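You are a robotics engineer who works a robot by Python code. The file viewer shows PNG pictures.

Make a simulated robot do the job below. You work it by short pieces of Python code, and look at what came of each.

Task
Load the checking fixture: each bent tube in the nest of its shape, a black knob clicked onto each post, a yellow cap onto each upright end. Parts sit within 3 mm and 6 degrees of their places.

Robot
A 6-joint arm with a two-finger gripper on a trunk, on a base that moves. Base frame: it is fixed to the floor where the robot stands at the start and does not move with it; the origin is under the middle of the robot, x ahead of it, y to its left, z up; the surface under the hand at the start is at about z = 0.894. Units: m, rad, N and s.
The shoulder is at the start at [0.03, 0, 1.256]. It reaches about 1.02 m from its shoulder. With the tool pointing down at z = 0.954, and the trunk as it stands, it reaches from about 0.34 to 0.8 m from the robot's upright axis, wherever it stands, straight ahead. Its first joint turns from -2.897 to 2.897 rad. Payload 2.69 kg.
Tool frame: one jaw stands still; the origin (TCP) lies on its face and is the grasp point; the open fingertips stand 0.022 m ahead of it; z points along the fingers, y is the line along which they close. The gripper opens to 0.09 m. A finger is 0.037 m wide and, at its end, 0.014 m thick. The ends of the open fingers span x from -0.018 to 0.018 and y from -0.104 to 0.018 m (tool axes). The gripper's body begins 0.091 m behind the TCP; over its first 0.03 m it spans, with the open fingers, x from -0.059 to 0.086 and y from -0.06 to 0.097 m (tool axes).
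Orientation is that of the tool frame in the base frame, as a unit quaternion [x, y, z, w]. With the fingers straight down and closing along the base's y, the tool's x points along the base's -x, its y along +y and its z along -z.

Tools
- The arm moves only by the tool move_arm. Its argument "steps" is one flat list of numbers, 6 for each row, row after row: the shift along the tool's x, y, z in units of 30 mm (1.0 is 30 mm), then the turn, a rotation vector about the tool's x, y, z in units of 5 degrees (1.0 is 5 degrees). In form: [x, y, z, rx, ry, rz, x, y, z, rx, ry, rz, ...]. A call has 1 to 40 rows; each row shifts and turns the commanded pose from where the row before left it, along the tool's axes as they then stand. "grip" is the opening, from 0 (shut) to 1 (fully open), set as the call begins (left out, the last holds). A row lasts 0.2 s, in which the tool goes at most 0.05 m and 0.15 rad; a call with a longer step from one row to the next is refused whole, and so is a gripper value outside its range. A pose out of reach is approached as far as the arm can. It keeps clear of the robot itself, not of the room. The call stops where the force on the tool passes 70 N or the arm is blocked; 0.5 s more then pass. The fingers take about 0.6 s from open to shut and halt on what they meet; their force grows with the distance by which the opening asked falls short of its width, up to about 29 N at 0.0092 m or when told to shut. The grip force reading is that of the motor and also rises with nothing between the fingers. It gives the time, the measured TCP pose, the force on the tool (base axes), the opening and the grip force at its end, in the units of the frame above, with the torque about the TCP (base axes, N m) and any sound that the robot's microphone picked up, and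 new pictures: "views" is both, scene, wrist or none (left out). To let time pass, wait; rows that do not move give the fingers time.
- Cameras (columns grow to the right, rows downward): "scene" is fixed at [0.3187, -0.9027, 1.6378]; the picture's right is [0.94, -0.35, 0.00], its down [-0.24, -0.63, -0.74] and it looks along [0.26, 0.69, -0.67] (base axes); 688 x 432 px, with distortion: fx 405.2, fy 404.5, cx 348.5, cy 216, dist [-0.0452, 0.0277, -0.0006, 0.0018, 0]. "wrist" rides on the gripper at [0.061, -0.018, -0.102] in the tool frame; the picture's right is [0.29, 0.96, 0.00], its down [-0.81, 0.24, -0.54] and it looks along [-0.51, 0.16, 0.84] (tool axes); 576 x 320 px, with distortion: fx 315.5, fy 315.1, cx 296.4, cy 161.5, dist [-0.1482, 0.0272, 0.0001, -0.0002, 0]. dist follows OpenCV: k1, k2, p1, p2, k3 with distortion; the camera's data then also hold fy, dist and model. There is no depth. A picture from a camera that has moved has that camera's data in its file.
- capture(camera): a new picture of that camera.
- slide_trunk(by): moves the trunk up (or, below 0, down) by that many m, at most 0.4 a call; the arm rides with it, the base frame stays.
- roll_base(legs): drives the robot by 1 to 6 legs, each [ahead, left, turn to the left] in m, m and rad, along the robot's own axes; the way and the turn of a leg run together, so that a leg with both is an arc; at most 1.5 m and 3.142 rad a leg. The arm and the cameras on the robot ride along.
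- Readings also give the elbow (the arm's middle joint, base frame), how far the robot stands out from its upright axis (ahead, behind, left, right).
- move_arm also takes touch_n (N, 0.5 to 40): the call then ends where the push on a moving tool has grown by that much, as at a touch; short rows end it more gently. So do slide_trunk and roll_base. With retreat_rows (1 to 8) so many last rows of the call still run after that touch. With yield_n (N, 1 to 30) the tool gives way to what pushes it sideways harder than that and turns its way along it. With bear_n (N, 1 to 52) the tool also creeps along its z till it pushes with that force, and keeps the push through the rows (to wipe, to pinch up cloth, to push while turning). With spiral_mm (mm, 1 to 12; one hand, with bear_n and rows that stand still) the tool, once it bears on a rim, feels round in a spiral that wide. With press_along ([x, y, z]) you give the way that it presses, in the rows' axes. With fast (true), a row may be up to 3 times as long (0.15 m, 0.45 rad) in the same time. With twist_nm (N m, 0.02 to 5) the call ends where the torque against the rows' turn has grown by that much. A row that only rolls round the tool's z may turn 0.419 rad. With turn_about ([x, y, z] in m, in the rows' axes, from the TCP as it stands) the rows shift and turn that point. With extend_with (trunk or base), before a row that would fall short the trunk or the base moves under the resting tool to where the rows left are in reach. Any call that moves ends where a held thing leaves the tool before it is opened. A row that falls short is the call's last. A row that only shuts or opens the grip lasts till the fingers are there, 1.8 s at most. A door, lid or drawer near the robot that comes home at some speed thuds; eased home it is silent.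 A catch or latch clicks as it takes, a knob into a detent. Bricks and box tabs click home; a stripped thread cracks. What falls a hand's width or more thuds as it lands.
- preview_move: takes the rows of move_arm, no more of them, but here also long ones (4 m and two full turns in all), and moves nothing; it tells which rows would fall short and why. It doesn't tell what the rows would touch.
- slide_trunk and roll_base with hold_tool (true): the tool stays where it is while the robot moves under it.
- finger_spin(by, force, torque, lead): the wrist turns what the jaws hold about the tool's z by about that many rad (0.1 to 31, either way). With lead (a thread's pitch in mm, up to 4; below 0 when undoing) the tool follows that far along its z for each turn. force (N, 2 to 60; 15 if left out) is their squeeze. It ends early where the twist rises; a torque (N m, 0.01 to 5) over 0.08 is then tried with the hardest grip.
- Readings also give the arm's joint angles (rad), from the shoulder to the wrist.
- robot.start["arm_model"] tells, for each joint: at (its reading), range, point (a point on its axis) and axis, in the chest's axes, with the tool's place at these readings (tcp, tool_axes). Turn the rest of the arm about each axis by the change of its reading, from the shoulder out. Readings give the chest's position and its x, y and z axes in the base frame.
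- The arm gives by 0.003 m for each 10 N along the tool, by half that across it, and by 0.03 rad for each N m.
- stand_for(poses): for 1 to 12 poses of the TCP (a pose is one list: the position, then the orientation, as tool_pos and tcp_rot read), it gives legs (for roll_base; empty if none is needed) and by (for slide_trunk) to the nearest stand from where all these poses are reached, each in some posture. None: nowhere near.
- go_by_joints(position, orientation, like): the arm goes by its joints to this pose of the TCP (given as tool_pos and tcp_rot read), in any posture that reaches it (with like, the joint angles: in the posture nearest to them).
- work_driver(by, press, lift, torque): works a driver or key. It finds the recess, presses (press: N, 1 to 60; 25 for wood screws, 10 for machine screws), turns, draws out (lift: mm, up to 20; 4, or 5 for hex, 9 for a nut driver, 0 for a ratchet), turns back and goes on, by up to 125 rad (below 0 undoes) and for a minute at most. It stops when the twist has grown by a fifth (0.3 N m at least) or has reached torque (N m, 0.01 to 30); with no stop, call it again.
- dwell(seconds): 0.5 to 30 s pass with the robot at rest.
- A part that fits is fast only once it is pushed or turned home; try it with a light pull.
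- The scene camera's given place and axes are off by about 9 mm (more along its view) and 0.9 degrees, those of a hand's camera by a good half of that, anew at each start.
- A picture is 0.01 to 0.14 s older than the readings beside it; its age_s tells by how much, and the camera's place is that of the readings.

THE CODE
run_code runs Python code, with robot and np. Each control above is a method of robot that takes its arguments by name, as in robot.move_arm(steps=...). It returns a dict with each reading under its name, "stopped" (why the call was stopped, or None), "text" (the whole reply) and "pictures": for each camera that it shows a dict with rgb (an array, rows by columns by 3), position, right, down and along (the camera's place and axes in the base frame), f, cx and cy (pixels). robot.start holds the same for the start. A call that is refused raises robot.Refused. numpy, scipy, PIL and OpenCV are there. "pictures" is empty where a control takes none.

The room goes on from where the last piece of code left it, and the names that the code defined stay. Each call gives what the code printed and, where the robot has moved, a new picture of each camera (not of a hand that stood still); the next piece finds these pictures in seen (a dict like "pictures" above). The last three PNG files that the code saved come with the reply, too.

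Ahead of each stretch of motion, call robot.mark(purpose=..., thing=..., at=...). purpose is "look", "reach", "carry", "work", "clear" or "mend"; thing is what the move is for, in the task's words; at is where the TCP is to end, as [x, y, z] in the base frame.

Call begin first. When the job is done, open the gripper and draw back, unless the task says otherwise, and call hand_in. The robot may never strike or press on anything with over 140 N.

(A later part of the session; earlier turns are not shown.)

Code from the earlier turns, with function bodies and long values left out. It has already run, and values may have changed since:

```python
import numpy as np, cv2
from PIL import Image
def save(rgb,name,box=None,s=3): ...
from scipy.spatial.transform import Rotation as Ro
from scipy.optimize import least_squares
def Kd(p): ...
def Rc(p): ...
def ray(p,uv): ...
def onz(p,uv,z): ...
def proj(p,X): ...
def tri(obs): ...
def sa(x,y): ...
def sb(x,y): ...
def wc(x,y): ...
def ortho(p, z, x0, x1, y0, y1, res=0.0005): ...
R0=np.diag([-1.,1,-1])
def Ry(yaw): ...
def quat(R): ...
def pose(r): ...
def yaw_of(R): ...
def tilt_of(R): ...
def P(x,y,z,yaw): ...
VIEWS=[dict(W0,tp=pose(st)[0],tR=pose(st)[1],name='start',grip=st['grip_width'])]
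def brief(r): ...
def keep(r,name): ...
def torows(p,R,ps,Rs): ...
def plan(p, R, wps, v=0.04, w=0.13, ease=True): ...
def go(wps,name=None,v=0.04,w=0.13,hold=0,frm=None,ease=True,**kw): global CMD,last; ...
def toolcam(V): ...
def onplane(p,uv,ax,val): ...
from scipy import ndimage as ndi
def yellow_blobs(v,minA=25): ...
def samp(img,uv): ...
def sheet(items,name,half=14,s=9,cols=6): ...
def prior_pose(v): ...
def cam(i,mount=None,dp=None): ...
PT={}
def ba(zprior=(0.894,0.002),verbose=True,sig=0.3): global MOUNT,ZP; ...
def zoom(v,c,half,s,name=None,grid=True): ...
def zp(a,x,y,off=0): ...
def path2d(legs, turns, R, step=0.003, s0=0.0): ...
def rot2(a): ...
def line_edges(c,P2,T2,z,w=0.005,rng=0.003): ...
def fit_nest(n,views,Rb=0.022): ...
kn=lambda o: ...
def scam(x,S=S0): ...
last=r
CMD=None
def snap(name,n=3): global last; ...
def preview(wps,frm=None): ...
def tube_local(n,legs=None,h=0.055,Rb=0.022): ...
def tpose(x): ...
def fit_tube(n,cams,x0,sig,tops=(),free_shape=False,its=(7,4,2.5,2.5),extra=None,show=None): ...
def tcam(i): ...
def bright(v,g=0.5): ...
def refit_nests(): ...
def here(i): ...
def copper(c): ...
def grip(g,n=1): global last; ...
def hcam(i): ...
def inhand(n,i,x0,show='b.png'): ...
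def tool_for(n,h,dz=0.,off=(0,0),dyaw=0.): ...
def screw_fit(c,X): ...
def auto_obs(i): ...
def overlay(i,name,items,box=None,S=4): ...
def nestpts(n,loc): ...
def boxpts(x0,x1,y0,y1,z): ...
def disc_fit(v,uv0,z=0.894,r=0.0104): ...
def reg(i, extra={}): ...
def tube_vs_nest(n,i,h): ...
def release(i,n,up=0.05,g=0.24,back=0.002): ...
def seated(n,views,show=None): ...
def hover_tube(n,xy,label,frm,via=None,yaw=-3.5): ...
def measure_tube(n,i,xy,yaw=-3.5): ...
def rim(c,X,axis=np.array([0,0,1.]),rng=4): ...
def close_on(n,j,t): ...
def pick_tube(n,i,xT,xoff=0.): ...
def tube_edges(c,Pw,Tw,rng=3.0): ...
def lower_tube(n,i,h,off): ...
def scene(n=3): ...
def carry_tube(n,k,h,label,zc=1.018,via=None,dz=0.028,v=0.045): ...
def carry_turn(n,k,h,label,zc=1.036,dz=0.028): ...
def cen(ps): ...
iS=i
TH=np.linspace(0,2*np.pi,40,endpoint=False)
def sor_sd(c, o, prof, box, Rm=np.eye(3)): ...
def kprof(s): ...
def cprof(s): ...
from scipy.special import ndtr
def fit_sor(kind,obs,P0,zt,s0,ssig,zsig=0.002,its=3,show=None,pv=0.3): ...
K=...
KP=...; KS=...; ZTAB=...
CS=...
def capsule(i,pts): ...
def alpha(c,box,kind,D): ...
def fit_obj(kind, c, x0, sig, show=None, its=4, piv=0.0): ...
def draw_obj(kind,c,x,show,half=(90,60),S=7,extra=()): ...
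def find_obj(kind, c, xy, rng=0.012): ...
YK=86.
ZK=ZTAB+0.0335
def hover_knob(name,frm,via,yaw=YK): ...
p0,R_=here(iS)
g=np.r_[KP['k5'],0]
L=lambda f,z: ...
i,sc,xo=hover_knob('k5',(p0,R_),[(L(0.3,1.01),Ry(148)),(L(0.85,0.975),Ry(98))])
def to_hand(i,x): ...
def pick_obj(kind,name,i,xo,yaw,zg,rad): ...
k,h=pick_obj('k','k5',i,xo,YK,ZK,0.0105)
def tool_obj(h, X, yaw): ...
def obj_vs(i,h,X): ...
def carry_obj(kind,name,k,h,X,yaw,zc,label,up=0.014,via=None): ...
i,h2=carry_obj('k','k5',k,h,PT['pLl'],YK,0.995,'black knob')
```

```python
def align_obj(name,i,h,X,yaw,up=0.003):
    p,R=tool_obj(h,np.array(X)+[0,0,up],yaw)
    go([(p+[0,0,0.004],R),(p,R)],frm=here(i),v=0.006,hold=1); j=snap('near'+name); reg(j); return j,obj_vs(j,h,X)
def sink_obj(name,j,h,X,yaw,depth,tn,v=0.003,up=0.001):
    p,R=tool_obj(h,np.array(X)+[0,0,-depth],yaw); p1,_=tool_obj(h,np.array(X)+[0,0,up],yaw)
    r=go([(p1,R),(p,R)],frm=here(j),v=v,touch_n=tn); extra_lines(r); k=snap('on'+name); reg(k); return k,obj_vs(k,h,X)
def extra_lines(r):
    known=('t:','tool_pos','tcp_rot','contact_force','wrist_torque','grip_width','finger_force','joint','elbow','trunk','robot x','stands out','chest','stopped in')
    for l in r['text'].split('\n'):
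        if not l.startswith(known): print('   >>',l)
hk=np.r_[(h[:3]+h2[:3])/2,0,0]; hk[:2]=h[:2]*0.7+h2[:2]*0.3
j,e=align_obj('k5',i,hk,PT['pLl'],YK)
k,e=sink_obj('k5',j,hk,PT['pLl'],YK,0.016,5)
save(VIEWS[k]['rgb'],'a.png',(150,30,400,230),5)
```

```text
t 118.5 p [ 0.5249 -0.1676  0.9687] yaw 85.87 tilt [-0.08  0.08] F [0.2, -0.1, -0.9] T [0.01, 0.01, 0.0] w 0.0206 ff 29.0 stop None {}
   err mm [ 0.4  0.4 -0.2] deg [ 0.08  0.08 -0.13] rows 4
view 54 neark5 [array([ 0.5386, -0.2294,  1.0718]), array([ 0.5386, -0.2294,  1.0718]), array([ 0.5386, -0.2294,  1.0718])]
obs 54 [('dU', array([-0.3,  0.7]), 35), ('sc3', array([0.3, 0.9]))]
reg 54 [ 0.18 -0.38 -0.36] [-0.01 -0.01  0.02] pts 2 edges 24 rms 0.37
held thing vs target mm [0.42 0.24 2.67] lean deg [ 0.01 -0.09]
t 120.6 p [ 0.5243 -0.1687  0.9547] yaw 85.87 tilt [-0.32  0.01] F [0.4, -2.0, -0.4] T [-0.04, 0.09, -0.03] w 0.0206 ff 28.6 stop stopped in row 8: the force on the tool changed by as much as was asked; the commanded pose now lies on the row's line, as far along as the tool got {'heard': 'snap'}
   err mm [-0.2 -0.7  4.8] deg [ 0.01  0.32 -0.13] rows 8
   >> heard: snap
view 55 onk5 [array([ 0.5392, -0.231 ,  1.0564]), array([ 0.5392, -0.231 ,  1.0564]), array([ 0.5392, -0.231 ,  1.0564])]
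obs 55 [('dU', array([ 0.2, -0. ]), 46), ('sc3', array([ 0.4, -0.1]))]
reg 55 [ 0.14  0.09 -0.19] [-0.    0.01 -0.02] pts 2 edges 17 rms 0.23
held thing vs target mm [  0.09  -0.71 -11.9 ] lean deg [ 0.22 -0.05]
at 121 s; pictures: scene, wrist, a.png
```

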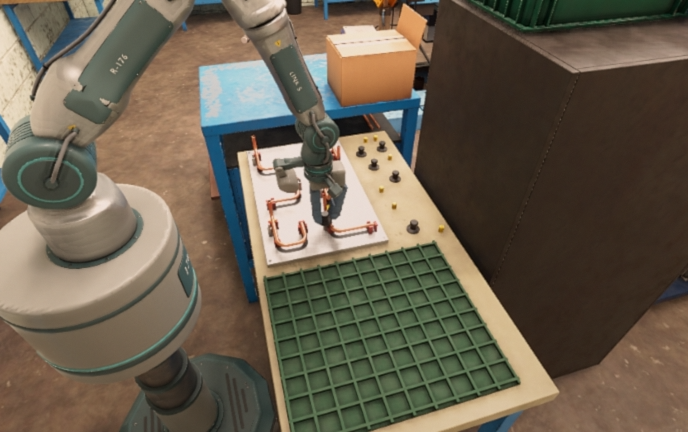

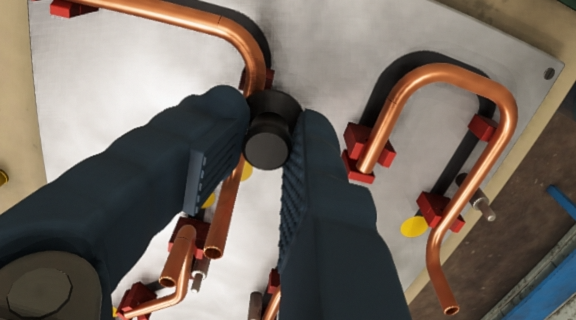

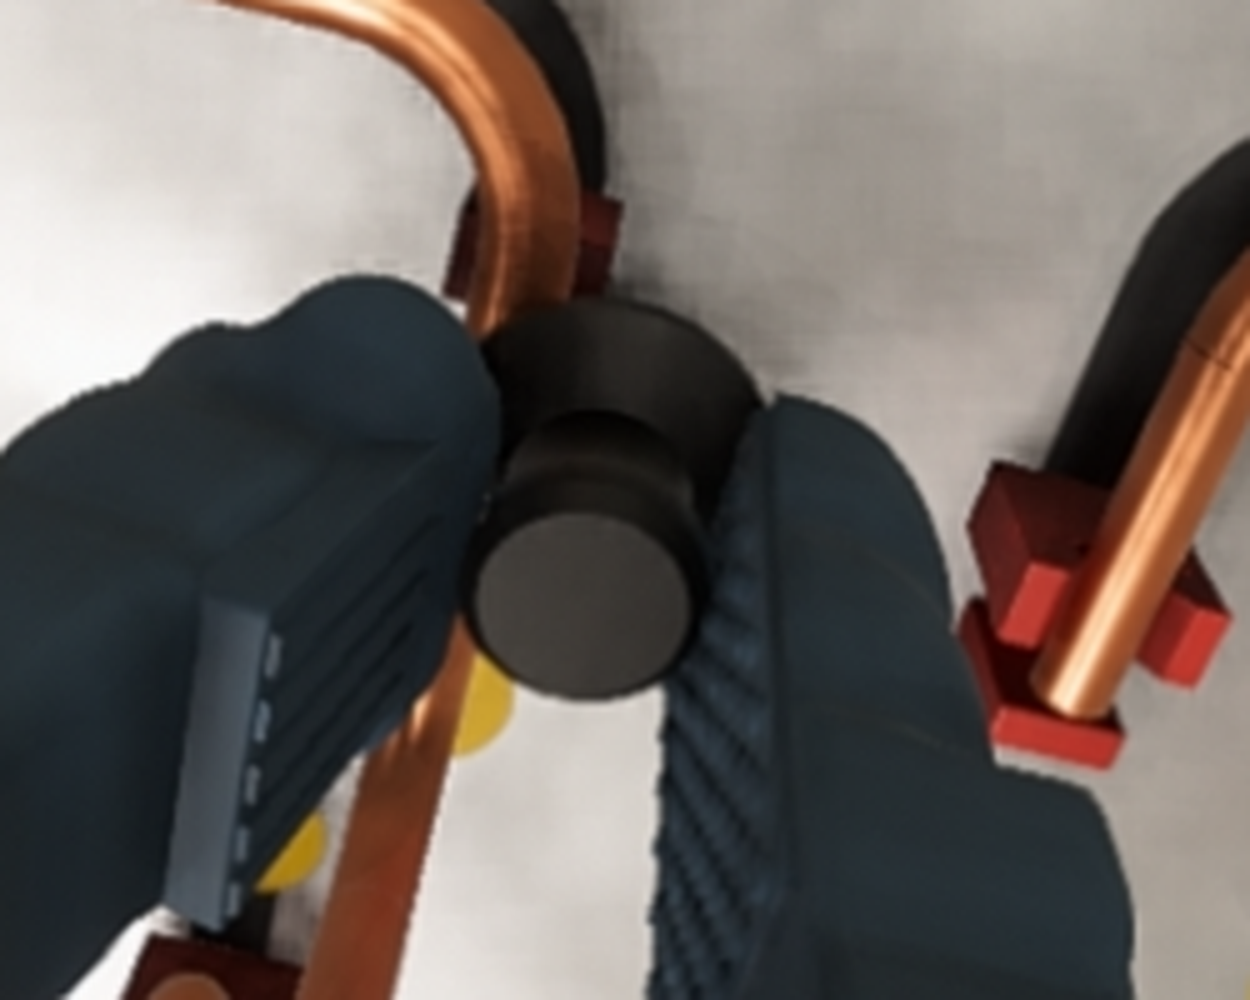

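```python
def zrows(ds,**kw):
    global last,CMD
    rows=[]
    for d in ds: rows+=[0,0,d/0.03,0,0,0]
    r=robot.move_arm(steps=rows,**kw); last=r; CMD=None; brief(r); extra_lines(r); return r
robot.mark(purpose='work',thing='black knob',at=list(here(k)[0]-[0,0,0.001]))
r=zrows([0.0015,0.0015,0.001,0,0,0])
i1=snap('press'); reg(i1); obj_vs(i1,hk,PT['pLl'])
r=zrows([-0.002,-0.002,-0.0015,0,0,0])
i2=snap('pull'); reg(i2); obj_vs(i2,hk,PT['pLl'])
```

```text
t 121.8 p [ 0.5243 -0.1687  0.9546] yaw 85.70 tilt [-0.08  0.08] F [1.6, -0.3, 8.2] T [0.01, 0.02, -0.05] w 0.0206 ff 29.1 stop None {'mean force': [1.38, -0.7, 8.22]}
   >> mean force: [1.38, -0.7, 8.22]
view 56 press [array([ 0.5379, -0.231 ,  1.0576]), array([ 0.5379, -0.231 ,  1.0576]), array([ 0.5379, -0.231 ,  1.0576])]
obs 56 [('dU', array([0.3, 0.9]), 37), ('sc3', array([1.5, 1. ]))]
reg 56 [ 0.32 -0.09 -0.86] [ 0.03 -0.04  0.06] pts 2 edges 17 rms 0.35
held thing vs target mm [  0.09  -0.8  -11.98] lean deg [-0.08 -0.12]
t 123.1 p [ 0.5242 -0.1687  0.9546] yaw 85.87 tilt [-0.08  0.08] F [4.6, -1.2, -4.5] T [0.04, 0.07, 0.0] w 0.0206 ff 28.8 stop None {'mean force': [3.75, -0.4, -5.58]}
   >> mean force: [3.75, -0.4, -5.58]
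view 57 pull [array([ 0.538 , -0.2311,  1.0576]), array([ 0.538 , -0.2311,  1.0576]), array([ 0.538 , -0.2311,  1.0576])]
obs 57 [('dU', array([0.4, 0.7]), 36)]
reg 57 [ 0.52 -0.2  -0.62] [ 0.01 -0.02  0.02] pts 1 edges 17 rms 0.38
held thing vs target mm [  0.23  -0.97 -11.74] lean deg [-0.06 -0.1 ]
at 123 s; pictures: scene, wrist
```

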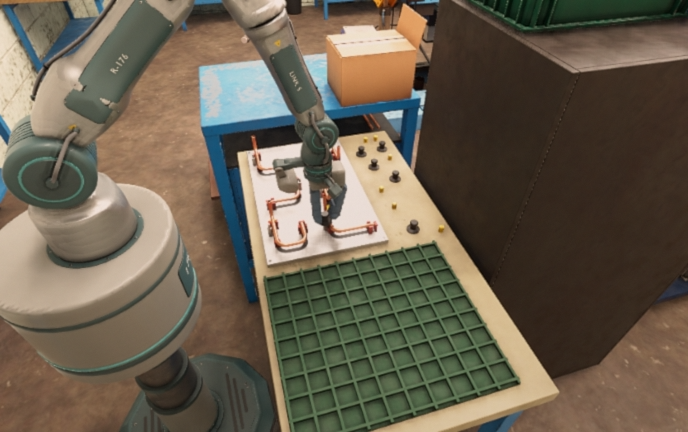

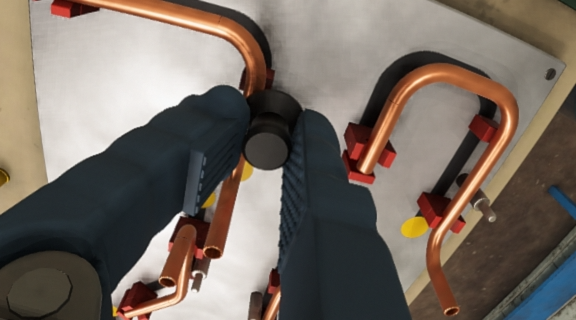

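```python
def let_go(i,label,g,up,back=0.0025):
    p,R=here(i); robot.mark(purpose='clear',thing=label,at=list(p+[0,0,up])); grip(g)
    p=p+[0,0,0.0015]
    return (p,R),[(p+R[:,1]*back+[0,0,0.004],R),(p+R[:,1]*back+[0,0,up],R)]
def clear(i,label,g,up,back=0.0025):
    frm,w=let_go(i,label,g,up,back); go(w,frm=frm,v=0.02); return CMD
frm=clear(i2,'black knob',0.38,0.038)
i,sc,xo=hover_knob('k6',frm,[(np.r_[KP['k6']+[-0.07,0.015],0.99],Ry(YK))])
assert sc>0.6
k,h=pick_obj('k','k6',i,xo,YK,ZK,0.0105)
```

```text
t 124.5 p [ 0.5239 -0.169   0.9546] yaw 85.87 tilt [-0.08  0.08] F [-1.3, -0.5, 0.2] T [0.03, 0.0, 0.02] w 0.0343 ff 0.1 stop None {'mean force': [0.34, 0.58, 0.53]}
t 125.5 p [ 0.5201 -0.1684  0.9952] yaw 85.87 tilt [-0.08  0.08] F [0.1, 0.6, -0.8] T [0.04, 0.04, 0.01] w 0.0343 ff 0.1 stop None {}
   err mm [-2.1  0.4  1.5] deg [-0.02  0.14  0.07] rows 3
t 128.2 p [ 0.7417 -0.2344  0.9464] yaw 86.27 tilt [-0.16  0.17] F [0.3, 0.2, 0.0] T [0.06, -0.02, -0.02] w 0.0343 ff 0.2 stop None {}
   err mm [-0.8  0.8 -0.4] deg [0.17 0.16 0.27] rows 8
view 58 hovk6 [array([ 0.7562, -0.2957,  1.05  ]), array([ 0.7562, -0.2957,  1.05  ]), array([ 0.7562, -0.2957,  1.05  ])]
found [ 0.7577 -0.2363  0.8773] score 0.97
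k fit [ 0.7573 -0.2367  0.8787] [-0.58  0.06] sd [0.05 0.13 0.38 0.37 0.17] npx 1201 rms 0.09
t 129.6 p [ 0.7465 -0.236   0.9103] yaw 86.27 tilt [0.01 0.16] F [-1.1, 0.3, 0.4] T [-0.01, 0.01, 0.03] w 0.0343 ff 0.1 stop None {}
   err mm [ 0.5 -0.1 -0.5] deg [ 0.16 -0.01  0.27] rows 6
view 59 atk6 [array([ 0.7609, -0.2982,  1.0134]), array([ 0.7609, -0.2982,  1.0134]), array([ 0.7609, -0.2982,  1.0134])]
k fit [ 0.7574 -0.2365  0.8785] [-0.04  0.13] sd [0.06 0.14 0.28 0.11 0.16] npx 1027 rms 0.11
in hand frame [ 0.0002 -0.0109 -0.032   0.1639  0.1713]
t 130.7 p [ 0.7452 -0.2356  0.9126] yaw 85.87 tilt [-0.34 -0.31] F [0.5, 0.1, -0.3] T [0.01, -0.01, 0.02] w 0.0202 ff 29.2 stop None {'mean force': [0.07, 0.02, -0.25]}
   err mm [-1.3  0.5  0.6] deg [-0.44  0.38 -0.4 ] rows 5
view 60 grk6 [array([ 0.7606, -0.2963,  1.0155]), array([ 0.7606, -0.2963,  1.0155]), array([ 0.7606, -0.2963,  1.0155])]
k fit [-0.0004 -0.0108 -0.0333] [-1.9   1.58] sd [0.15 0.32 0.54 1.   0.92] npx 542 rms 0.11
at 131 s; pictures: scene, wrist, a.png, b.png
```

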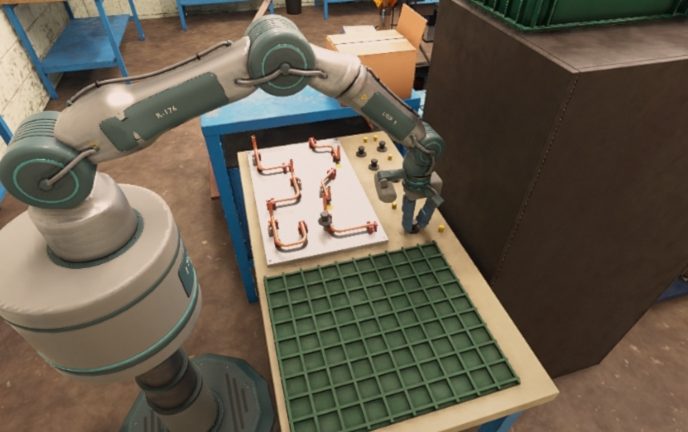

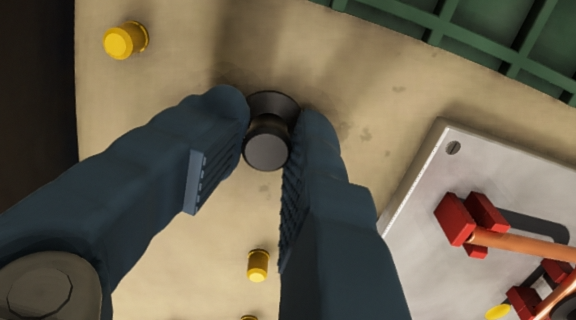

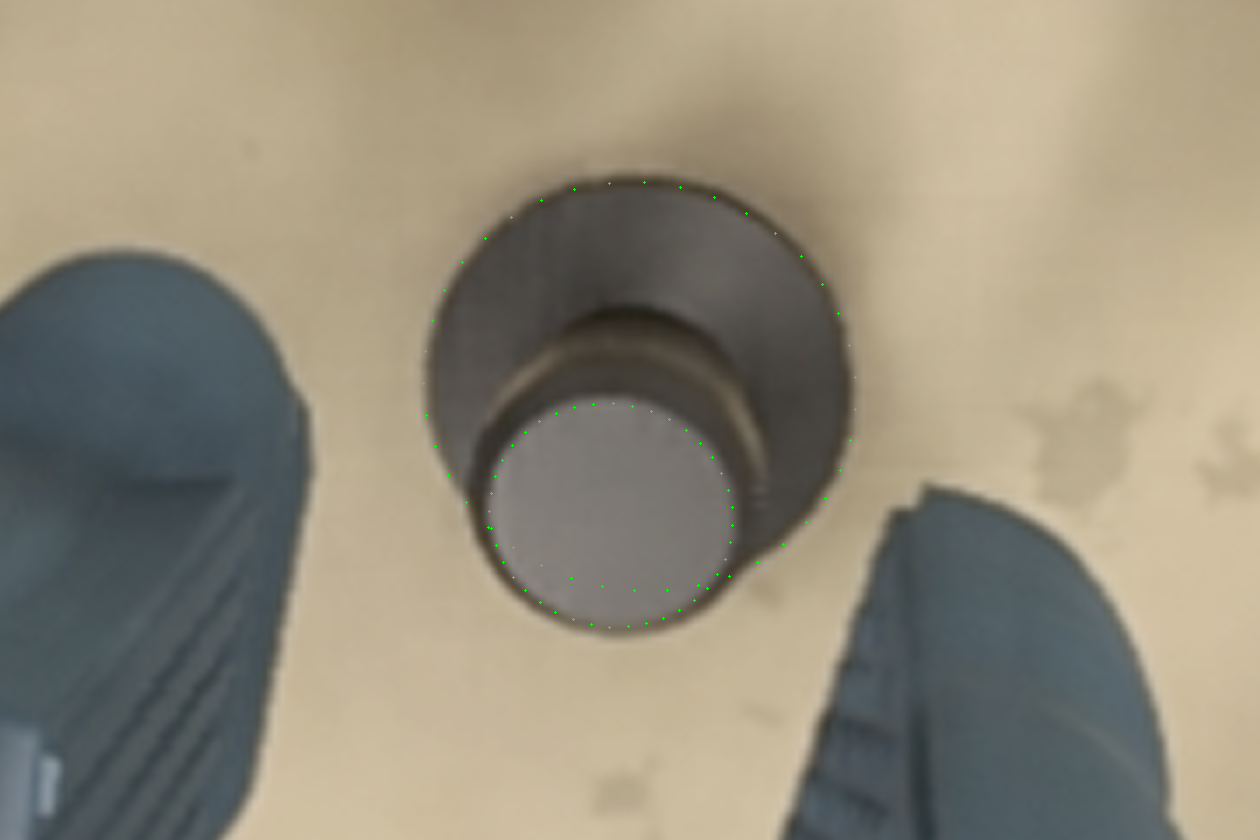

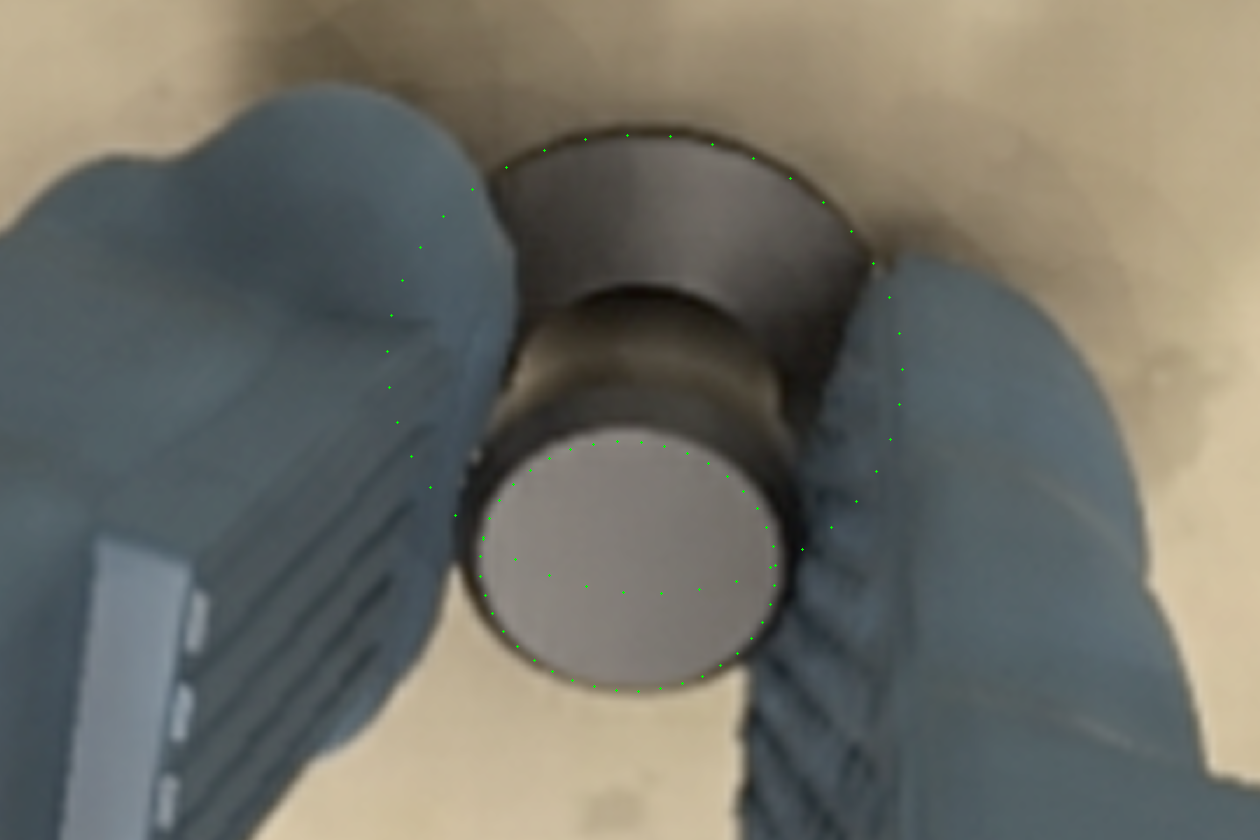

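```python
def carry_obj(kind,name,k,h,X,yaw,zc,label,up=0.014,via=None):
    p0,R_=here(k); p,R=tool_obj(h,np.array(X)+[0,0,up],yaw); robot.mark(purpose='carry',thing=label,at=list(tool_obj(h,np.array(X)-[0,0,.012],yaw)[0]))
    u=(p-p0)[:2]; dist=np.linalg.norm(u); u/=dist
    w=[(p0+[0,0,0.04],R_),(np.r_[p0[:2]+u*min(0.05,dist*.3),zc],R_)]+(via or [])+[(np.r_[p[:2]-u*0.02,zc],R),(p,R)]
    go(w,frm=(p0,R_),v=0.042,w=0.14,hold=1); i=snap('ov'+name); reg(i)
    h2=fit_obj(kind,hcam(i),h,[.0005,.0005,.0005,.6,.6],piv=0.0235 if kind=='k' else 0.012); obj_vs(i,h2,X)
    p,R=here(i); hc=hcam(i); draw_obj(kind,hc,h2,'b.png',extra=[R0@R.T@(np.array(X)-[0,0,d]-p) for d in(0,.0135,.041)]); return i,h2
h=fit_obj('k',hcam(k),np.r_[0.0,-0.0101,-0.0333,0,0],[.0007,.0007,.0007,.5,.5],piv=0.0235)
i,h2=carry_obj('k','k6',k,h,PT['pU'],YK,1.003,'black knob')
hk=np.r_[(h[:3]+h2[:3])/2,0,0]
j,e=align_obj('k6',i,hk,PT['pU'],YK)
```

```text
k fit [-0.0004 -0.0104 -0.0326] [-0.56  0.23] sd [0.16 0.23 0.43 0.67 0.52] npx 539 rms 0.11
t 134.3 p [ 0.3855 -0.143   0.9784] yaw 86.27 tilt [-0.16  0.17] F [0.4, -0.8, 0.6] T [0.0, 0.04, 0.01] w 0.0202 ff 29.2 stop None {}
   err mm [-0.8 -0.2 -1. ] deg [-0.1  -0.39  0.27] rows 13
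view 61 ovk6 [array([ 0.401 , -0.2067,  1.0799]), array([ 0.401 , -0.2067,  1.0799]), array([ 0.401 , -0.2067,  1.0799])]
obs 61 [('dJ', array([1.4, 1.5]), 42), ('dLl', array([1.4, 1.3]), 60)]
reg 61 [ 0.43 -1.07  0.47] [ 0.01 -0.02 -0.02] pts 2 edges 34 rms 0.28
k fit [ 0.0002 -0.0106 -0.0331] [-1.14 -1.03] sd [0.2  0.19 0.52 0.62 0.77] npx 448 rms 0.06
held thing vs target mm [ 0.61 -1.41 12.48] lean deg [-1.13 -1.12]
t 135.2 p [ 0.3861 -0.1419  0.9682] yaw 86.19 tilt [-0.16  0.17] F [-0.9, 0.3, -0.3] T [0.0, -0.01, 0.02] w 0.0202 ff 28.8 stop None {}
   err mm [ 0.3  1.1 -0.4] deg [0.17 0.16 0.19] rows 4
view 62 neark6 [array([ 0.4009, -0.2046,  1.0712]), array([ 0.4009, -0.2046,  1.0712]), array([ 0.4009, -0.2046,  1.0712])]
obs 62 [('dJ', array([-1.2,  0.8]), 46), ('dLl', array([-1.4,  0.4]), 60)]
reg 62 [-0.49 -0.2  -0.53] [-0.    0.06 -0.01] pts 2 edges 29 rms 0.29
held thing vs target mm [-0.16  0.74  2.28] lean deg [ 0.16 -0.16]
at 135 s; pictures: scene, wrist, b.png
```

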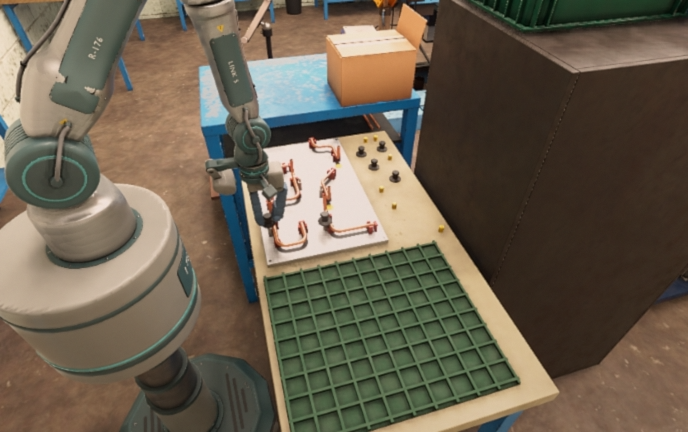

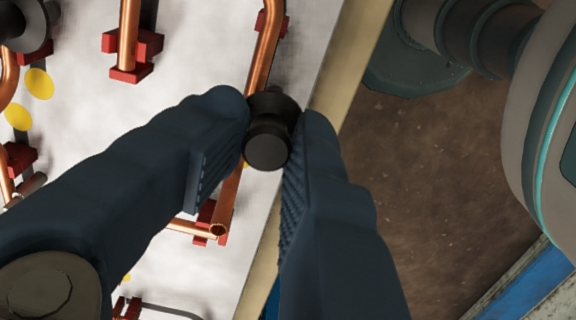

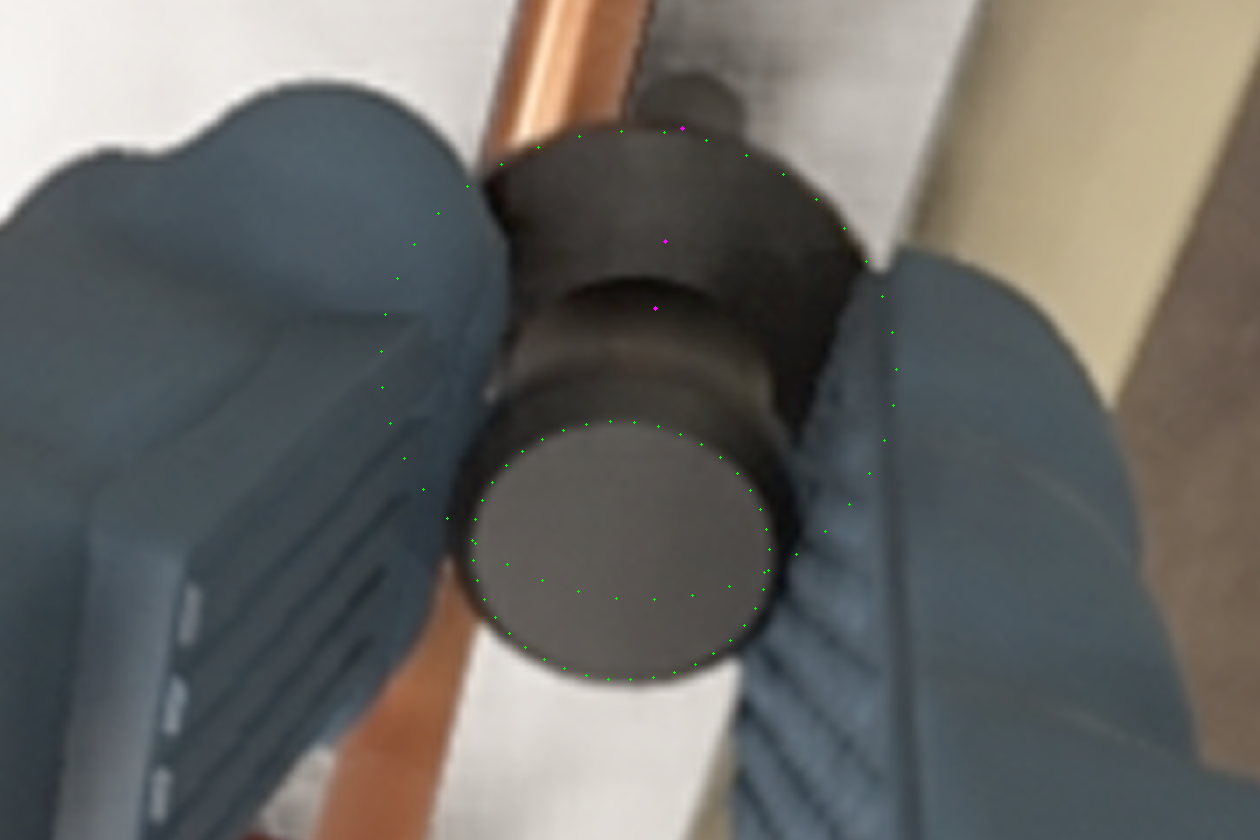

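```python
def press_knob(name,j,hk,X):
    robot.mark(purpose='work',thing='black knob',at=list(tool_obj(hk,np.array(X)-[0,0,.012],YK)[0]))
    k,e=sink_obj(name,j,hk,X,YK,0.019,10); snapd='heard' in last
    assert e[2]<-0.0105,'not home'
    r=zrows([-0.0012,-0.001,0,0,0]); i2=snap('pull'+name); reg(i2); e2=obj_vs(i2,hk,X)
    return i2,snapd and e2[2]-e[2]<0.001 and r['mean force'][2]<-2.5
i2,ok=press_knob('k6',j,hk,PT['pU']); print(ok)
```

```text
t 137.4 p [ 0.3861 -0.1432  0.9529] yaw 85.70 tilt [-0.08  0.08] F [0.0, -1.5, 0.0] T [-0.01, -0.09, 0.01] w 0.0202 ff 29.0 stop stopped in row 9: the force on the tool changed by as much as was asked; the commanded pose now lies on the row's line, as far along as the tool got {'heard': 'snap'}
   err mm [ 0.3 -0.2  6.3] deg [ 0.08  0.08 -0.3 ] rows 9
   >> heard: snap
view 63 onk6 [array([ 0.4001, -0.2058,  1.0564]), array([ 0.4001, -0.2058,  1.0564]), array([ 0.4001, -0.2058,  1.0564])]
obs 63 [('dJ', array([-0.1,  0.3]), 31), ('dLl', array([-0.9, -0.1]), 59)]
reg 63 [-0.19  0.03 -0.17] [ 0.    0.01 -0.02] pts 2 edges 0 rms 1.15
held thing vs target mm [  0.2   -0.37 -12.42] lean deg [-0.01 -0.12]
t 138.5 p [ 0.3861 -0.1432  0.9529] yaw 85.79 tilt [-0.07  0.25] F [0.7, -0.4, -7.1] T [-0.03, -0.1, 0.03] w 0.0202 ff 28.8 stop None {'mean force': [0.76, 0.03, -6.6]}
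   >> mean force: [0.76, 0.03, -6.6]
view 64 pullk6 [array([ 0.4002, -0.2058,  1.0564]), array([ 0.4002, -0.2058,  1.0564]), array([ 0.4002, -0.2058,  1.0564])]
obs 64 [('dJ', array([-0.1,  0.7]), 31), ('dLl', array([-1. ,  0.4]), 59)]
reg 64 [-0.17 -0.15 -0.29] [-0.    0.02 -0.03] pts 2 edges 0 rms 1.19
held thing vs target mm [  0.24  -0.41 -12.49] lean deg [-0.01 -0.21]
True
at 139 s; pictures: scene, wrist
```

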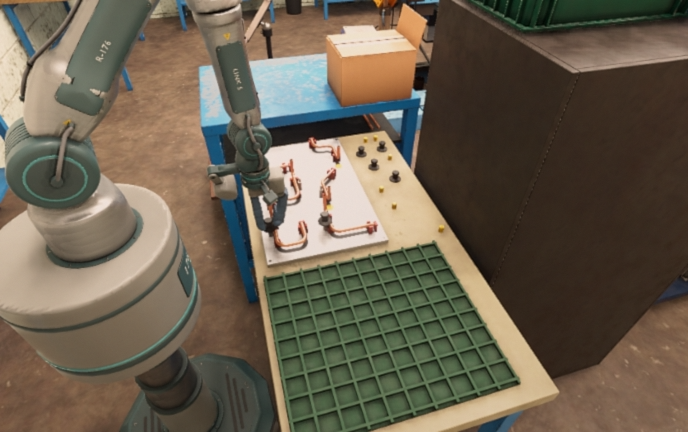

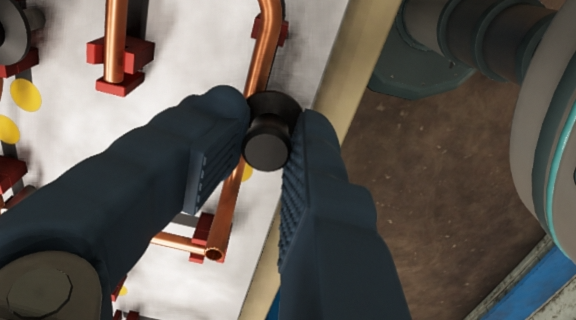

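```python
frm=clear(i2,'black knob',0.38,0.058)
robot.mark(purpose='reach',thing='black knob',at=[0.747,0.137,ZK])
r=robot.roll_base(legs=[[0.036,0.294,0.0]]); last=r; CMD=None; brief(r); print(r['text'])
i=snap('rolled'); reg(i)
def Tk(xy,z): return (np.r_[xy,z]+Ry(YK)[:,1]*0.011,Ry(YK))
preview([Tk(KP['k1'],ZK),Tk(PT['pLs'][:2],0.95),Tk(PT['pLs'][:2],1.0),Tk(KP['k2'],ZK),Tk(KP['k4'],ZK),Tk((0.837,0.2),0.90),Tk((0.837,0.2),0.96),Tk((0.747,-0.14),0.90)])
```

```text
t 139.7 p [ 0.3848 -0.1431  0.9533] yaw 85.79 tilt [-0.24  0.09] F [-1.2, -0.6, 1.3] T [0.0, 0.02, -0.02] w 0.0341 ff 0.1 stop None {'mean force': [0.11, -0.1, 0.19]}
t 141.0 p [ 0.3824 -0.1428  1.0136] yaw 85.70 tilt [-0.24  0.09] F [0.7, -0.5, -0.3] T [-0.01, 0.0, 0.05] w 0.0341 ff 0.1 stop None {}
   err mm [-1.2  0.5  1. ] deg [-0.12  0.25 -0.01] rows 4
t 143.3 p [0.4189 0.1513 1.0123] yaw 85.70 tilt [-0.24  0.09] F [0.1, 0.2, -0.2] T [-0.03, 0.02, 0.01] w 0.0341 ff 0.1 stop None {}
t: 143.3
tool_pos: [0.4189, 0.1513, 1.0123]
tcp_rot: [-0.68, 0.733, 0.002, -0.001]
contact_force: [0.1, 0.2, -0.2]
wrist_torque: [-0.03, 0.02, 0.01]
grip_width: 0.0341
finger_force: 0.1
joint angles: [-0.213, 0.436, 0.0, 2.47, 0.01, 0.236, -1.293]
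elbow: [0.2933, 0.1229, 1.6042]
trunk travel left (down, up): [-0.325, 0.215]
robot x, y, heading: [0.0583, 0.0775, -0.001]
stands out: [0.419, 0.27, 0.27, 0.27]
chest position: [0.0634, 0.0801, 1.2559]
chest axes: [[1.0, 0.0017, -0.0024], [-0.0017, 1.0, -0.0007], [0.0024, 0.0007, 1.0]]
view 65 rolled [array([0.4325, 0.089 , 1.1155]), array([0.4325, 0.089 , 1.1155]), array([0.4325, 0.089 , 1.1155])]
obs 65 [('dLs', array([-0. , -1.1]), 35)]
reg 65 [-0.13  0.61  0.52] [ 0.02 -0.01  0.02] pts 1 edges 42 rms 0.31
every row is in reach
at 143 s; pictures: scene, wrist
```

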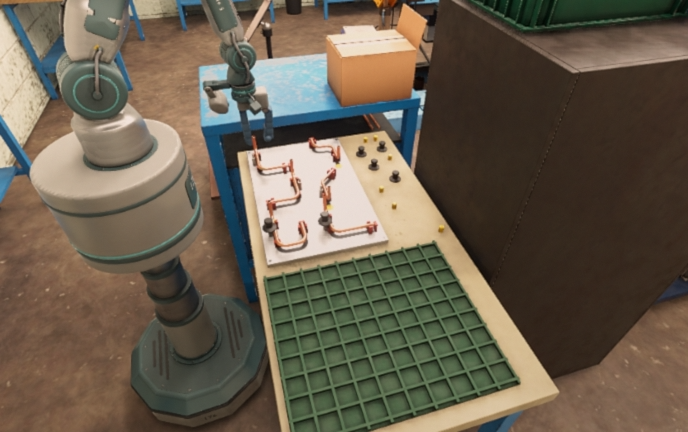

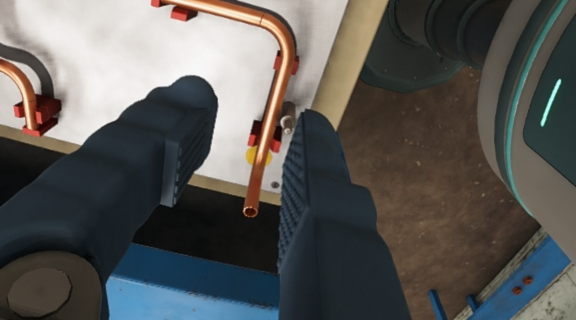

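```python
def pick_obj(kind,name,i,xo,yaw,zg,rad):
    R=Ry(yaw); g=np.r_[xo[:2],zg]+R[:,1]*(rad+0.0008)
    go([(g+R[:,1]*0.003+[0,0,0.014],R),(g+R[:,1]*0.002+[0,0,0.005],R),(g,R)],frm=here(i),v=0.011,hold=1); j=snap('at'+name)
    x=fit_obj(kind,cam(j),np.r_[xo[:2],ZTAB+0.0007,0,0],[.003,.003,.0005,.1,.1]); t=to_hand(j,x); print('in hand frame',t)
    assert abs(t[0])<0.005 and -rad-0.005<t[1]<-rad+0.001
    p,R=here(j); d=min(0,t[1]+rad+0.0005); dz=t[2]+0.033; dz=dz if abs(dz)>0.002 else 0
    if d<-0.0015 or dz: go([(p+R[:,1]*d+[0,0,dz],R)],frm=(p,R),hold=4,grip=0.0); t[2]-=dz
    else: grip(0.0)
    k=snap('gr'+name)
    h=fit_obj(kind,hcam(k),np.r_[t[0],-0.0101,t[2],0,0],[.0007,.0007,.0007,.5,.5],show='a.png',piv=0.0235); return k,h
def fetch_knob(name,post,frm,via,zc=1.003,via2=None):
    i,sc,xo=hover_knob(name,frm,via); assert sc>0.6
    k,h=pick_obj('k',name,i,xo,YK,ZK+0.0005,0.0105); assert 0.019<last['grip_width']<0.022
    i,h2=carry_obj('k',name,k,h,PT[post],YK,zc,'black knob',via=via2)
    hk=np.r_[h[:3]*0.6+h2[:3]*0.4,0,0]; assert np.linalg.norm(h[:3]-h2[:3])<0.0015
    j,e=align_obj(name,i,hk,PT[post],YK); return j,hk,e
j,hk,e=fetch_knob('k1','pLs',here(65),[(np.array([0.69,0.14,0.997]),Ry(YK))],zc=0.998)
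```

```text
t 145.8 p [0.7437 0.1376 0.9472] yaw 86.27 tilt [ 0.08 -0.08] F [1.0, -0.3, -1.4] T [0.01, -0.02, -0.01] w 0.0341 ff 0.1 stop None {}
   err mm [ 0.8 -0.3  0.4] deg [-0.08 -0.08  0.27] rows 10
view 66 hovk1 [array([0.757 , 0.0749, 1.0484]), array([0.757 , 0.0749, 1.0484]), array([0.757 , 0.0749, 1.0484])]
found [0.758  0.1368 0.8773] score 0.85
k fit [0.7581 0.1369 0.878 ] [-0.6  -0.04] sd [0.05 0.13 0.36 0.38 0.17] npx 1191 rms 0.10
t 147.1 p [0.7454 0.1386 0.9119] yaw 85.70 tilt [-0.16  0.01] F [0.8, -0.3, -0.1] T [0.02, -0.02, -0.01] w 0.0341 ff 0.2 stop None {}
   err mm [-1.4  0.9  0.6] deg [ 0.01  0.16 -0.3 ] rows 6
view 67 atk1 [array([0.7596, 0.0768, 1.0139]), array([0.7596, 0.0768, 1.0139]), array([0.7596, 0.0768, 1.0139])]
k fit [0.7574 0.1369 0.8786] [-0.04  0.05] sd [0.06 0.13 0.25 0.11 0.11] npx 903 rms 0.11
in hand frame [-0.0008 -0.0121 -0.0329 -0.0614 -0.0235]
t 147.9 p [0.7456 0.1389 0.9122] yaw 85.70 tilt [-0.16  0.01] F [0.0, 0.4, 0.6] T [0.04, -0.01, 0.02] w 0.02 ff 29.2 stop None {'mean force': [0.24, -0.12, 0.39]}
view 68 grk1 [array([0.7599, 0.0771, 1.0142]), array([0.7599, 0.0771, 1.0142]), array([0.7599, 0.0771, 1.0142])]
k fit [-0.0012 -0.0103 -0.0327] [-0.38  0.11] sd [0.13 0.13 0.37 0.47 0.45] npx 647 rms 0.11
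t 150.5 p [0.4052 0.1767 0.9781] yaw 86.44 tilt [-0.41 -0.07] F [-0.5, -0.4, -0.7] T [-0.03, 0.01, -0.03] w 0.02 ff 28.6 stop None {}
   err mm [-0.1 -0.9 -1.4] deg [-0.2   0.03  0.44] rows 12
view 69 ovk1 [array([0.4204, 0.1151, 1.0818]), array([0.4204, 0.1151, 1.0818]), array([0.4204, 0.1151, 1.0818])]
obs 69 [('sc2', array([ 0.5, -0.2]))]
reg 69 [0.28 0.15 0.09] [ 0.01 -0.01 -0.01] pts 1 edges 0 rms 0.15
k fit [-0.0005 -0.0105 -0.0332] [-1.13 -1.18] sd [0.18 0.19 0.51 0.69 0.74] npx 449 rms 0.08
held thing vs target mm [ 0.62 -0.09 12.74] lean deg [-0.9  -1.04]
t 151.7 p [0.4036 0.1765 0.9687] yaw 85.70 tilt [-0.31  0.34] F [-0.1, -0.1, 0.3] T [0.01, 0.01, 0.0] w 0.02 ff 29.5 stop None {}
   err mm [-1.3 -0.9  0.1] deg [ 0.34  0.31 -0.3 ] rows 4
view 70 neark1 [array([0.4184, 0.1158, 1.0712]), array([0.4184, 0.1158, 1.0712]), array([0.4184, 0.1158, 1.0712])]
obs 70 [('sc2', array([1.2, 0.3]))]
reg 70 [ 0.8  -0.03 -0.04] [-0.   -0.01 -0.01] pts 1 edges 0 rms 0.12
held thing vs target mm [-0.4   0.15  3.1 ] lean deg [ 0.22 -0.33]
at 152 s; pictures: scene, wrist, a.png, b.png
```

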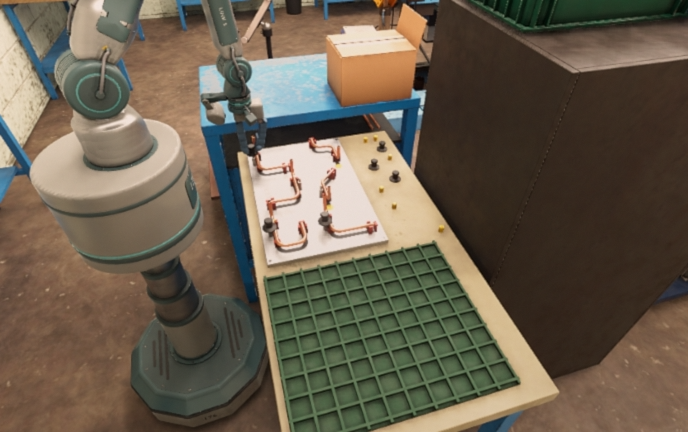

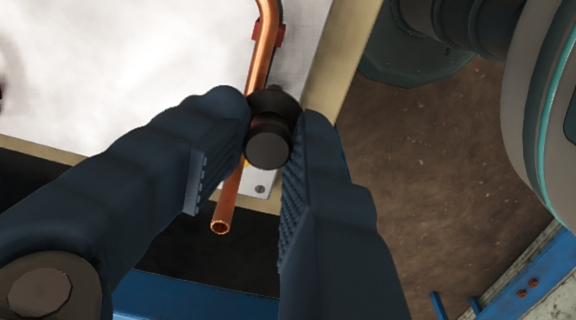

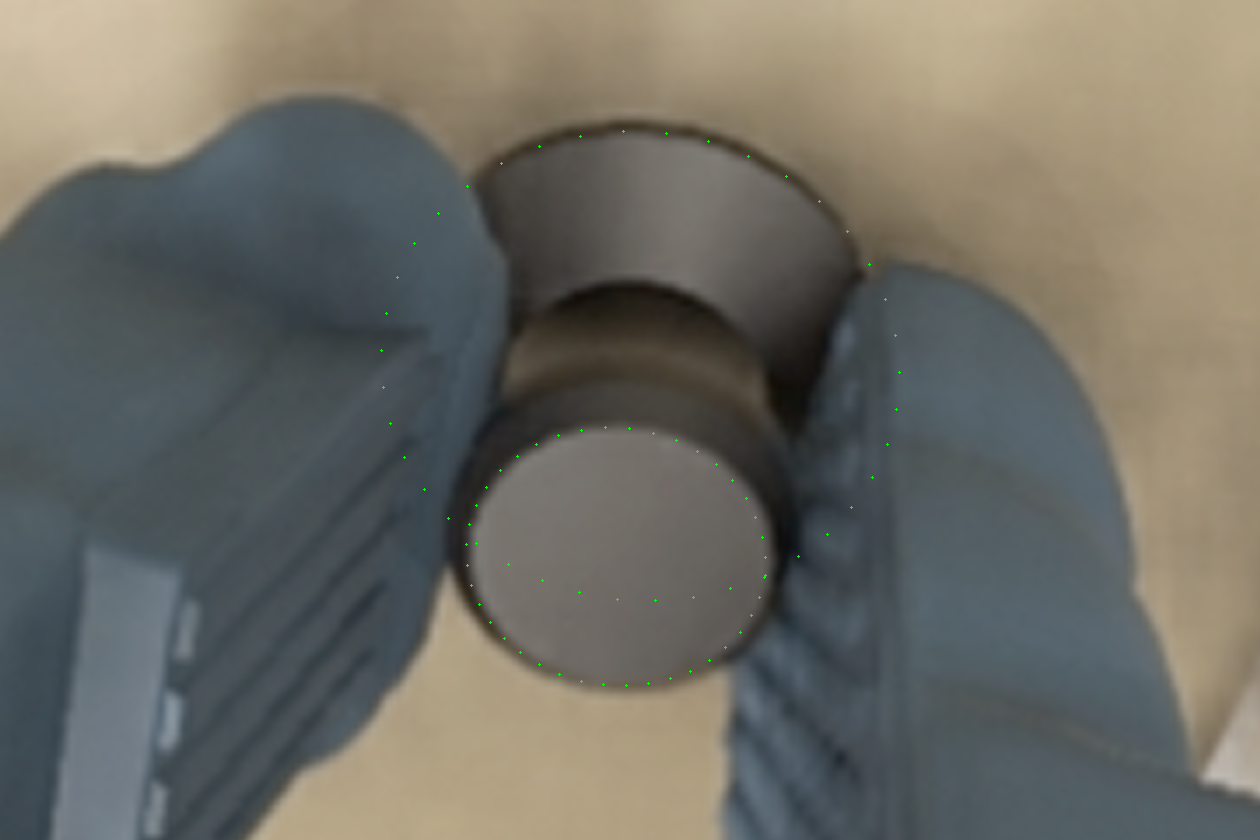

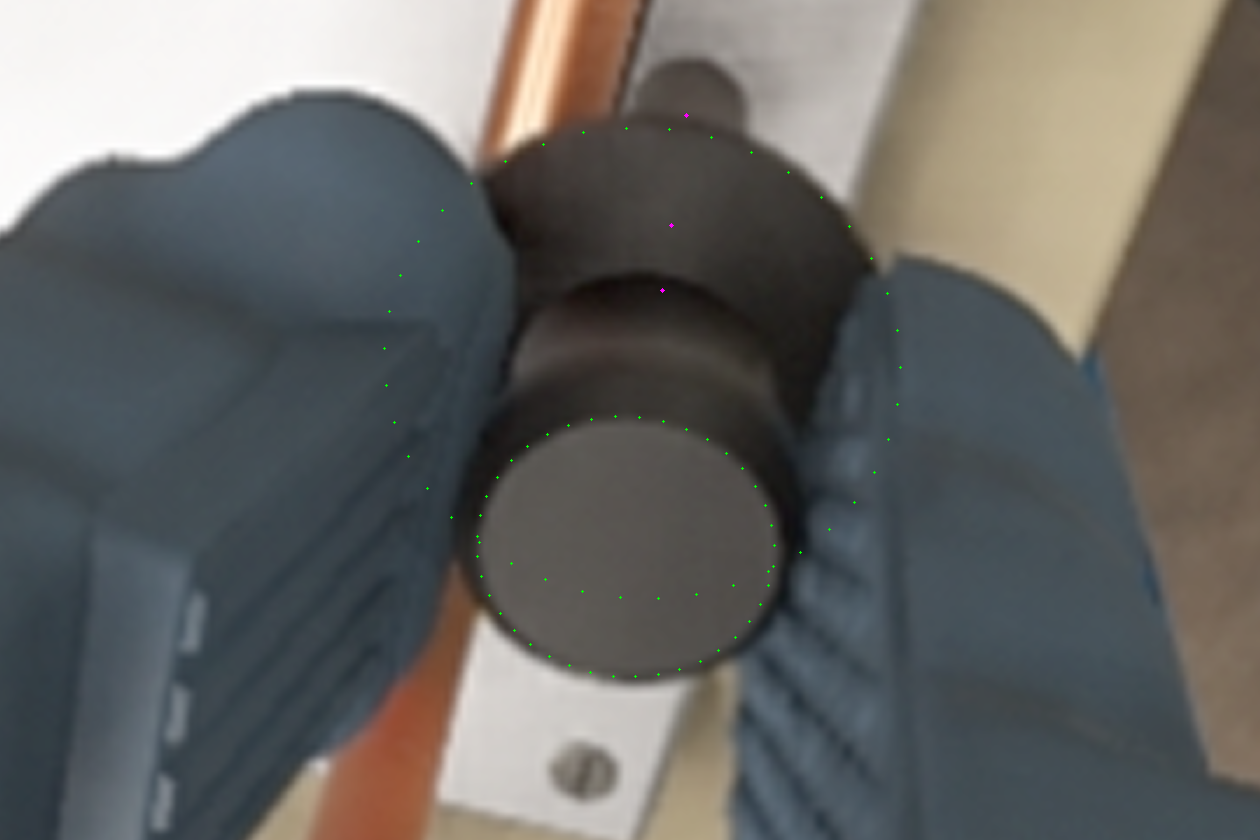

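```python
i2,ok=press_knob('k1',j,hk,PT['pLs']); print(ok); assert ok
frm=clear(i2,'black knob',0.38,0.042)
j,hk,e=fetch_knob('k2','pS',frm,[(np.array([0.76,0.146,0.992]),Ry(YK))],zc=0.992)
```

```text
t 154.0 p [0.405  0.1771 0.9532] yaw 86.19 tilt [0.25 0.23] F [0.3, -3.1, 0.8] T [-0.04, -0.09, 0.03] w 0.02 ff 28.7 stop stopped in row 9: the force on the tool changed by as much as was asked; the commanded pose now lies on the row's line, as far along as the tool got {'heard': 'snap'}
   err mm [ 0.1 -0.3  6.6] deg [ 0.23 -0.25  0.19] rows 9
   >> heard: snap
view 71 onk1 [array([0.4193, 0.1147, 1.0557]), array([0.4193, 0.1147, 1.0557]), array([0.4193, 0.1147, 1.0557])]
obs 71 [('sc2', array([-0.3,  0.5]))]
reg 71 [-0.09 -0.24 -0.19] [-0.01  0.    0.  ] pts 1 edges 0 rms 0.14
held thing vs target mm [  0.39  -0.46 -12.59] lean deg [-0.3 -0.2]
t 155.1 p [0.405  0.1771 0.9533] yaw 86.19 tilt [0.09 0.24] F [1.7, -1.7, -6.3] T [-0.02, -0.02, 0.02] w 0.02 ff 28.7 stop None {'mean force': [0.7, -0.77, -6.25]}
   >> mean force: [0.7, -0.77, -6.25]
view 72 pullk1 [array([0.4193, 0.1147, 1.0557]), array([0.4193, 0.1147, 1.0557]), array([0.4193, 0.1147, 1.0557])]
obs 72 [('sc2', array([-0. ,  0.6]))]
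reg 72 [ 0.03 -0.25 -0.21] [-0.01 -0.   -0.  ] pts 1 edges 0 rms 0.11
held thing vs target mm [  0.38  -0.47 -12.56] lean deg [-0.21 -0.21]
True
t 156.5 p [0.404  0.1762 0.9531] yaw 86.19 tilt [0.17 0.16] F [0.0, -1.0, 0.9] T [-0.02, 0.02, -0.03] w 0.0339 ff 0.0 stop None {'mean force': [0.73, -0.1, 0.02]}
t 157.7 p [0.4016 0.1763 0.9986] yaw 86.19 tilt [0.17 0.16] F [-0.1, 0.3, -0.2] T [0.0, -0.01, -0.02] w 0.0339 ff 0.1 stop None {}
   err mm [-1.1 -0.6  2.1] deg [-0.05  0.04 -0.02] rows 4
t 160.4 p [0.8136 0.1432 0.9479] yaw 85.79 tilt [-0.08 -0.08] F [0.1, 0.4, -0.3] T [-0.01, -0.01, 0.03] w 0.0339 ff 0.1 stop None {}
   err mm [-0.8  0.2  1.1] deg [-0.08  0.08 -0.21] rows 12
view 73 hovk2 [array([0.8283, 0.0812, 1.0511]), array([0.8283, 0.0812, 1.0511]), array([0.8283, 0.0812, 1.0511])]
found [0.8346 0.142  0.8773] score 0.69
k fit [0.8347 0.1418 0.8785] [-0.6   0.02] sd [0.05 0.13 0.39 0.38 0.17] npx 1188 rms 0.10
t 162.3 p [0.822  0.1416 0.9106] yaw 85.87 tilt [-0.08 -0.08] F [-0.3, 0.2, -0.6] T [0.0, 0.02, -0.04] w 0.0339 ff 0.1 stop None {}
   err mm [-1.4 -0.9 -0.7] deg [-0.08  0.08 -0.13] rows 6
view 74 atk2 [array([0.8372, 0.0796, 1.0145]), array([0.8372, 0.0796, 1.0145]), array([0.8372, 0.0796, 1.0145])]
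k fit [0.8344 0.1413 0.8787] [-0.03  0.13] sd [0.07 0.13 0.26 0.1  0.17] npx 900 rms 0.12
in hand frame [ 0.0008 -0.0118 -0.0324  0.1234 -0.1002]
t 163.1 p [0.8227 0.142  0.9114] yaw 85.87 tilt [-0.17 -0.16] F [0.1, 0.3, 3.3] T [0.02, 0.03, 0.02] w 0.0199 ff 28.1 stop None {'mean force': [-0.22, 0.1, 0.27]}
view 75 grk2 [array([0.8371, 0.0812, 1.0145]), array([0.8371, 0.0812, 1.0145]), array([0.8371, 0.0812, 1.0145])]
k fit [ 0.0002 -0.01   -0.0328] [-0.01  0.  ] sd [0.14 0.14 0.38 0.4  0.45] npx 609 rms 0.12
t 164.9 p [0.6669 0.1296 0.9791] yaw 86.35 tilt [0. 0.] F [-0.5, -0.9, -0.1] T [0.02, -0.05, 0.01] w 0.0199 ff 29.3 stop None {}
   err mm [ 0.3 -1.7 -0.4] deg [-0.   -0.01  0.35] rows 8
view 76 ovk2 [array([0.6808, 0.0668, 1.0818]), array([0.6808, 0.0668, 1.0818]), array([0.6808, 0.0668, 1.0818])]
obs 76 [('dLm', array([ 0.6, -0.1]), 59), ('dS', array([ 1. , -0.1]), 38), ('sc1', array([ 0.7, -0.3])), ('sc2', array([0.3, 0. ]))]
reg 76 [0.45 0.17 0.15] [ 0.01 -0.04  0.01] pts 4 edges 10 rms 0.19
k fit [ 0.0007 -0.01   -0.0332] [-0.13 -0.79] sd [0.19 0.17 0.46 0.48 0.7 ] npx 486 rms 0.10
held thing vs target mm [ 0.47 -1.45 13.32] lean deg [-0.23 -0.76]
t 165.7 p [0.6656 0.1317 0.9675] yaw 85.70 tilt [-0.24  0.09] F [0.1, 0.0, 0.4] T [0.01, 0.0, 0.01] w 0.0199 ff 28.7 stop None {}
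   err mm [-1.   0.6 -1.2] deg [ 0.09  0.24 -0.3 ] rows 4
view 77 neark2 [array([0.6804, 0.0695, 1.071 ]), array([0.6804, 0.0695, 1.071 ]), array([0.6804, 0.0695, 1.071 ])]
obs 77 [('dLm', array([-0.1,  1.1]), 59), ('dS', array([0.8, 0.9]), 33), ('sc1', array([0.6, 0.5])), ('sc2', array([-0.2,  0.6]))]
reg 77 [ 0.46 -0.37  0.09] [-0.03 -0.02  0.06] pts 4 edges 10 rms 0.28
held thing vs target mm [-0.34  0.16  2.3 ] lean deg [ 0.17 -0.  ]
at 166 s; pictures: scene, wrist, a.png, b.png
```

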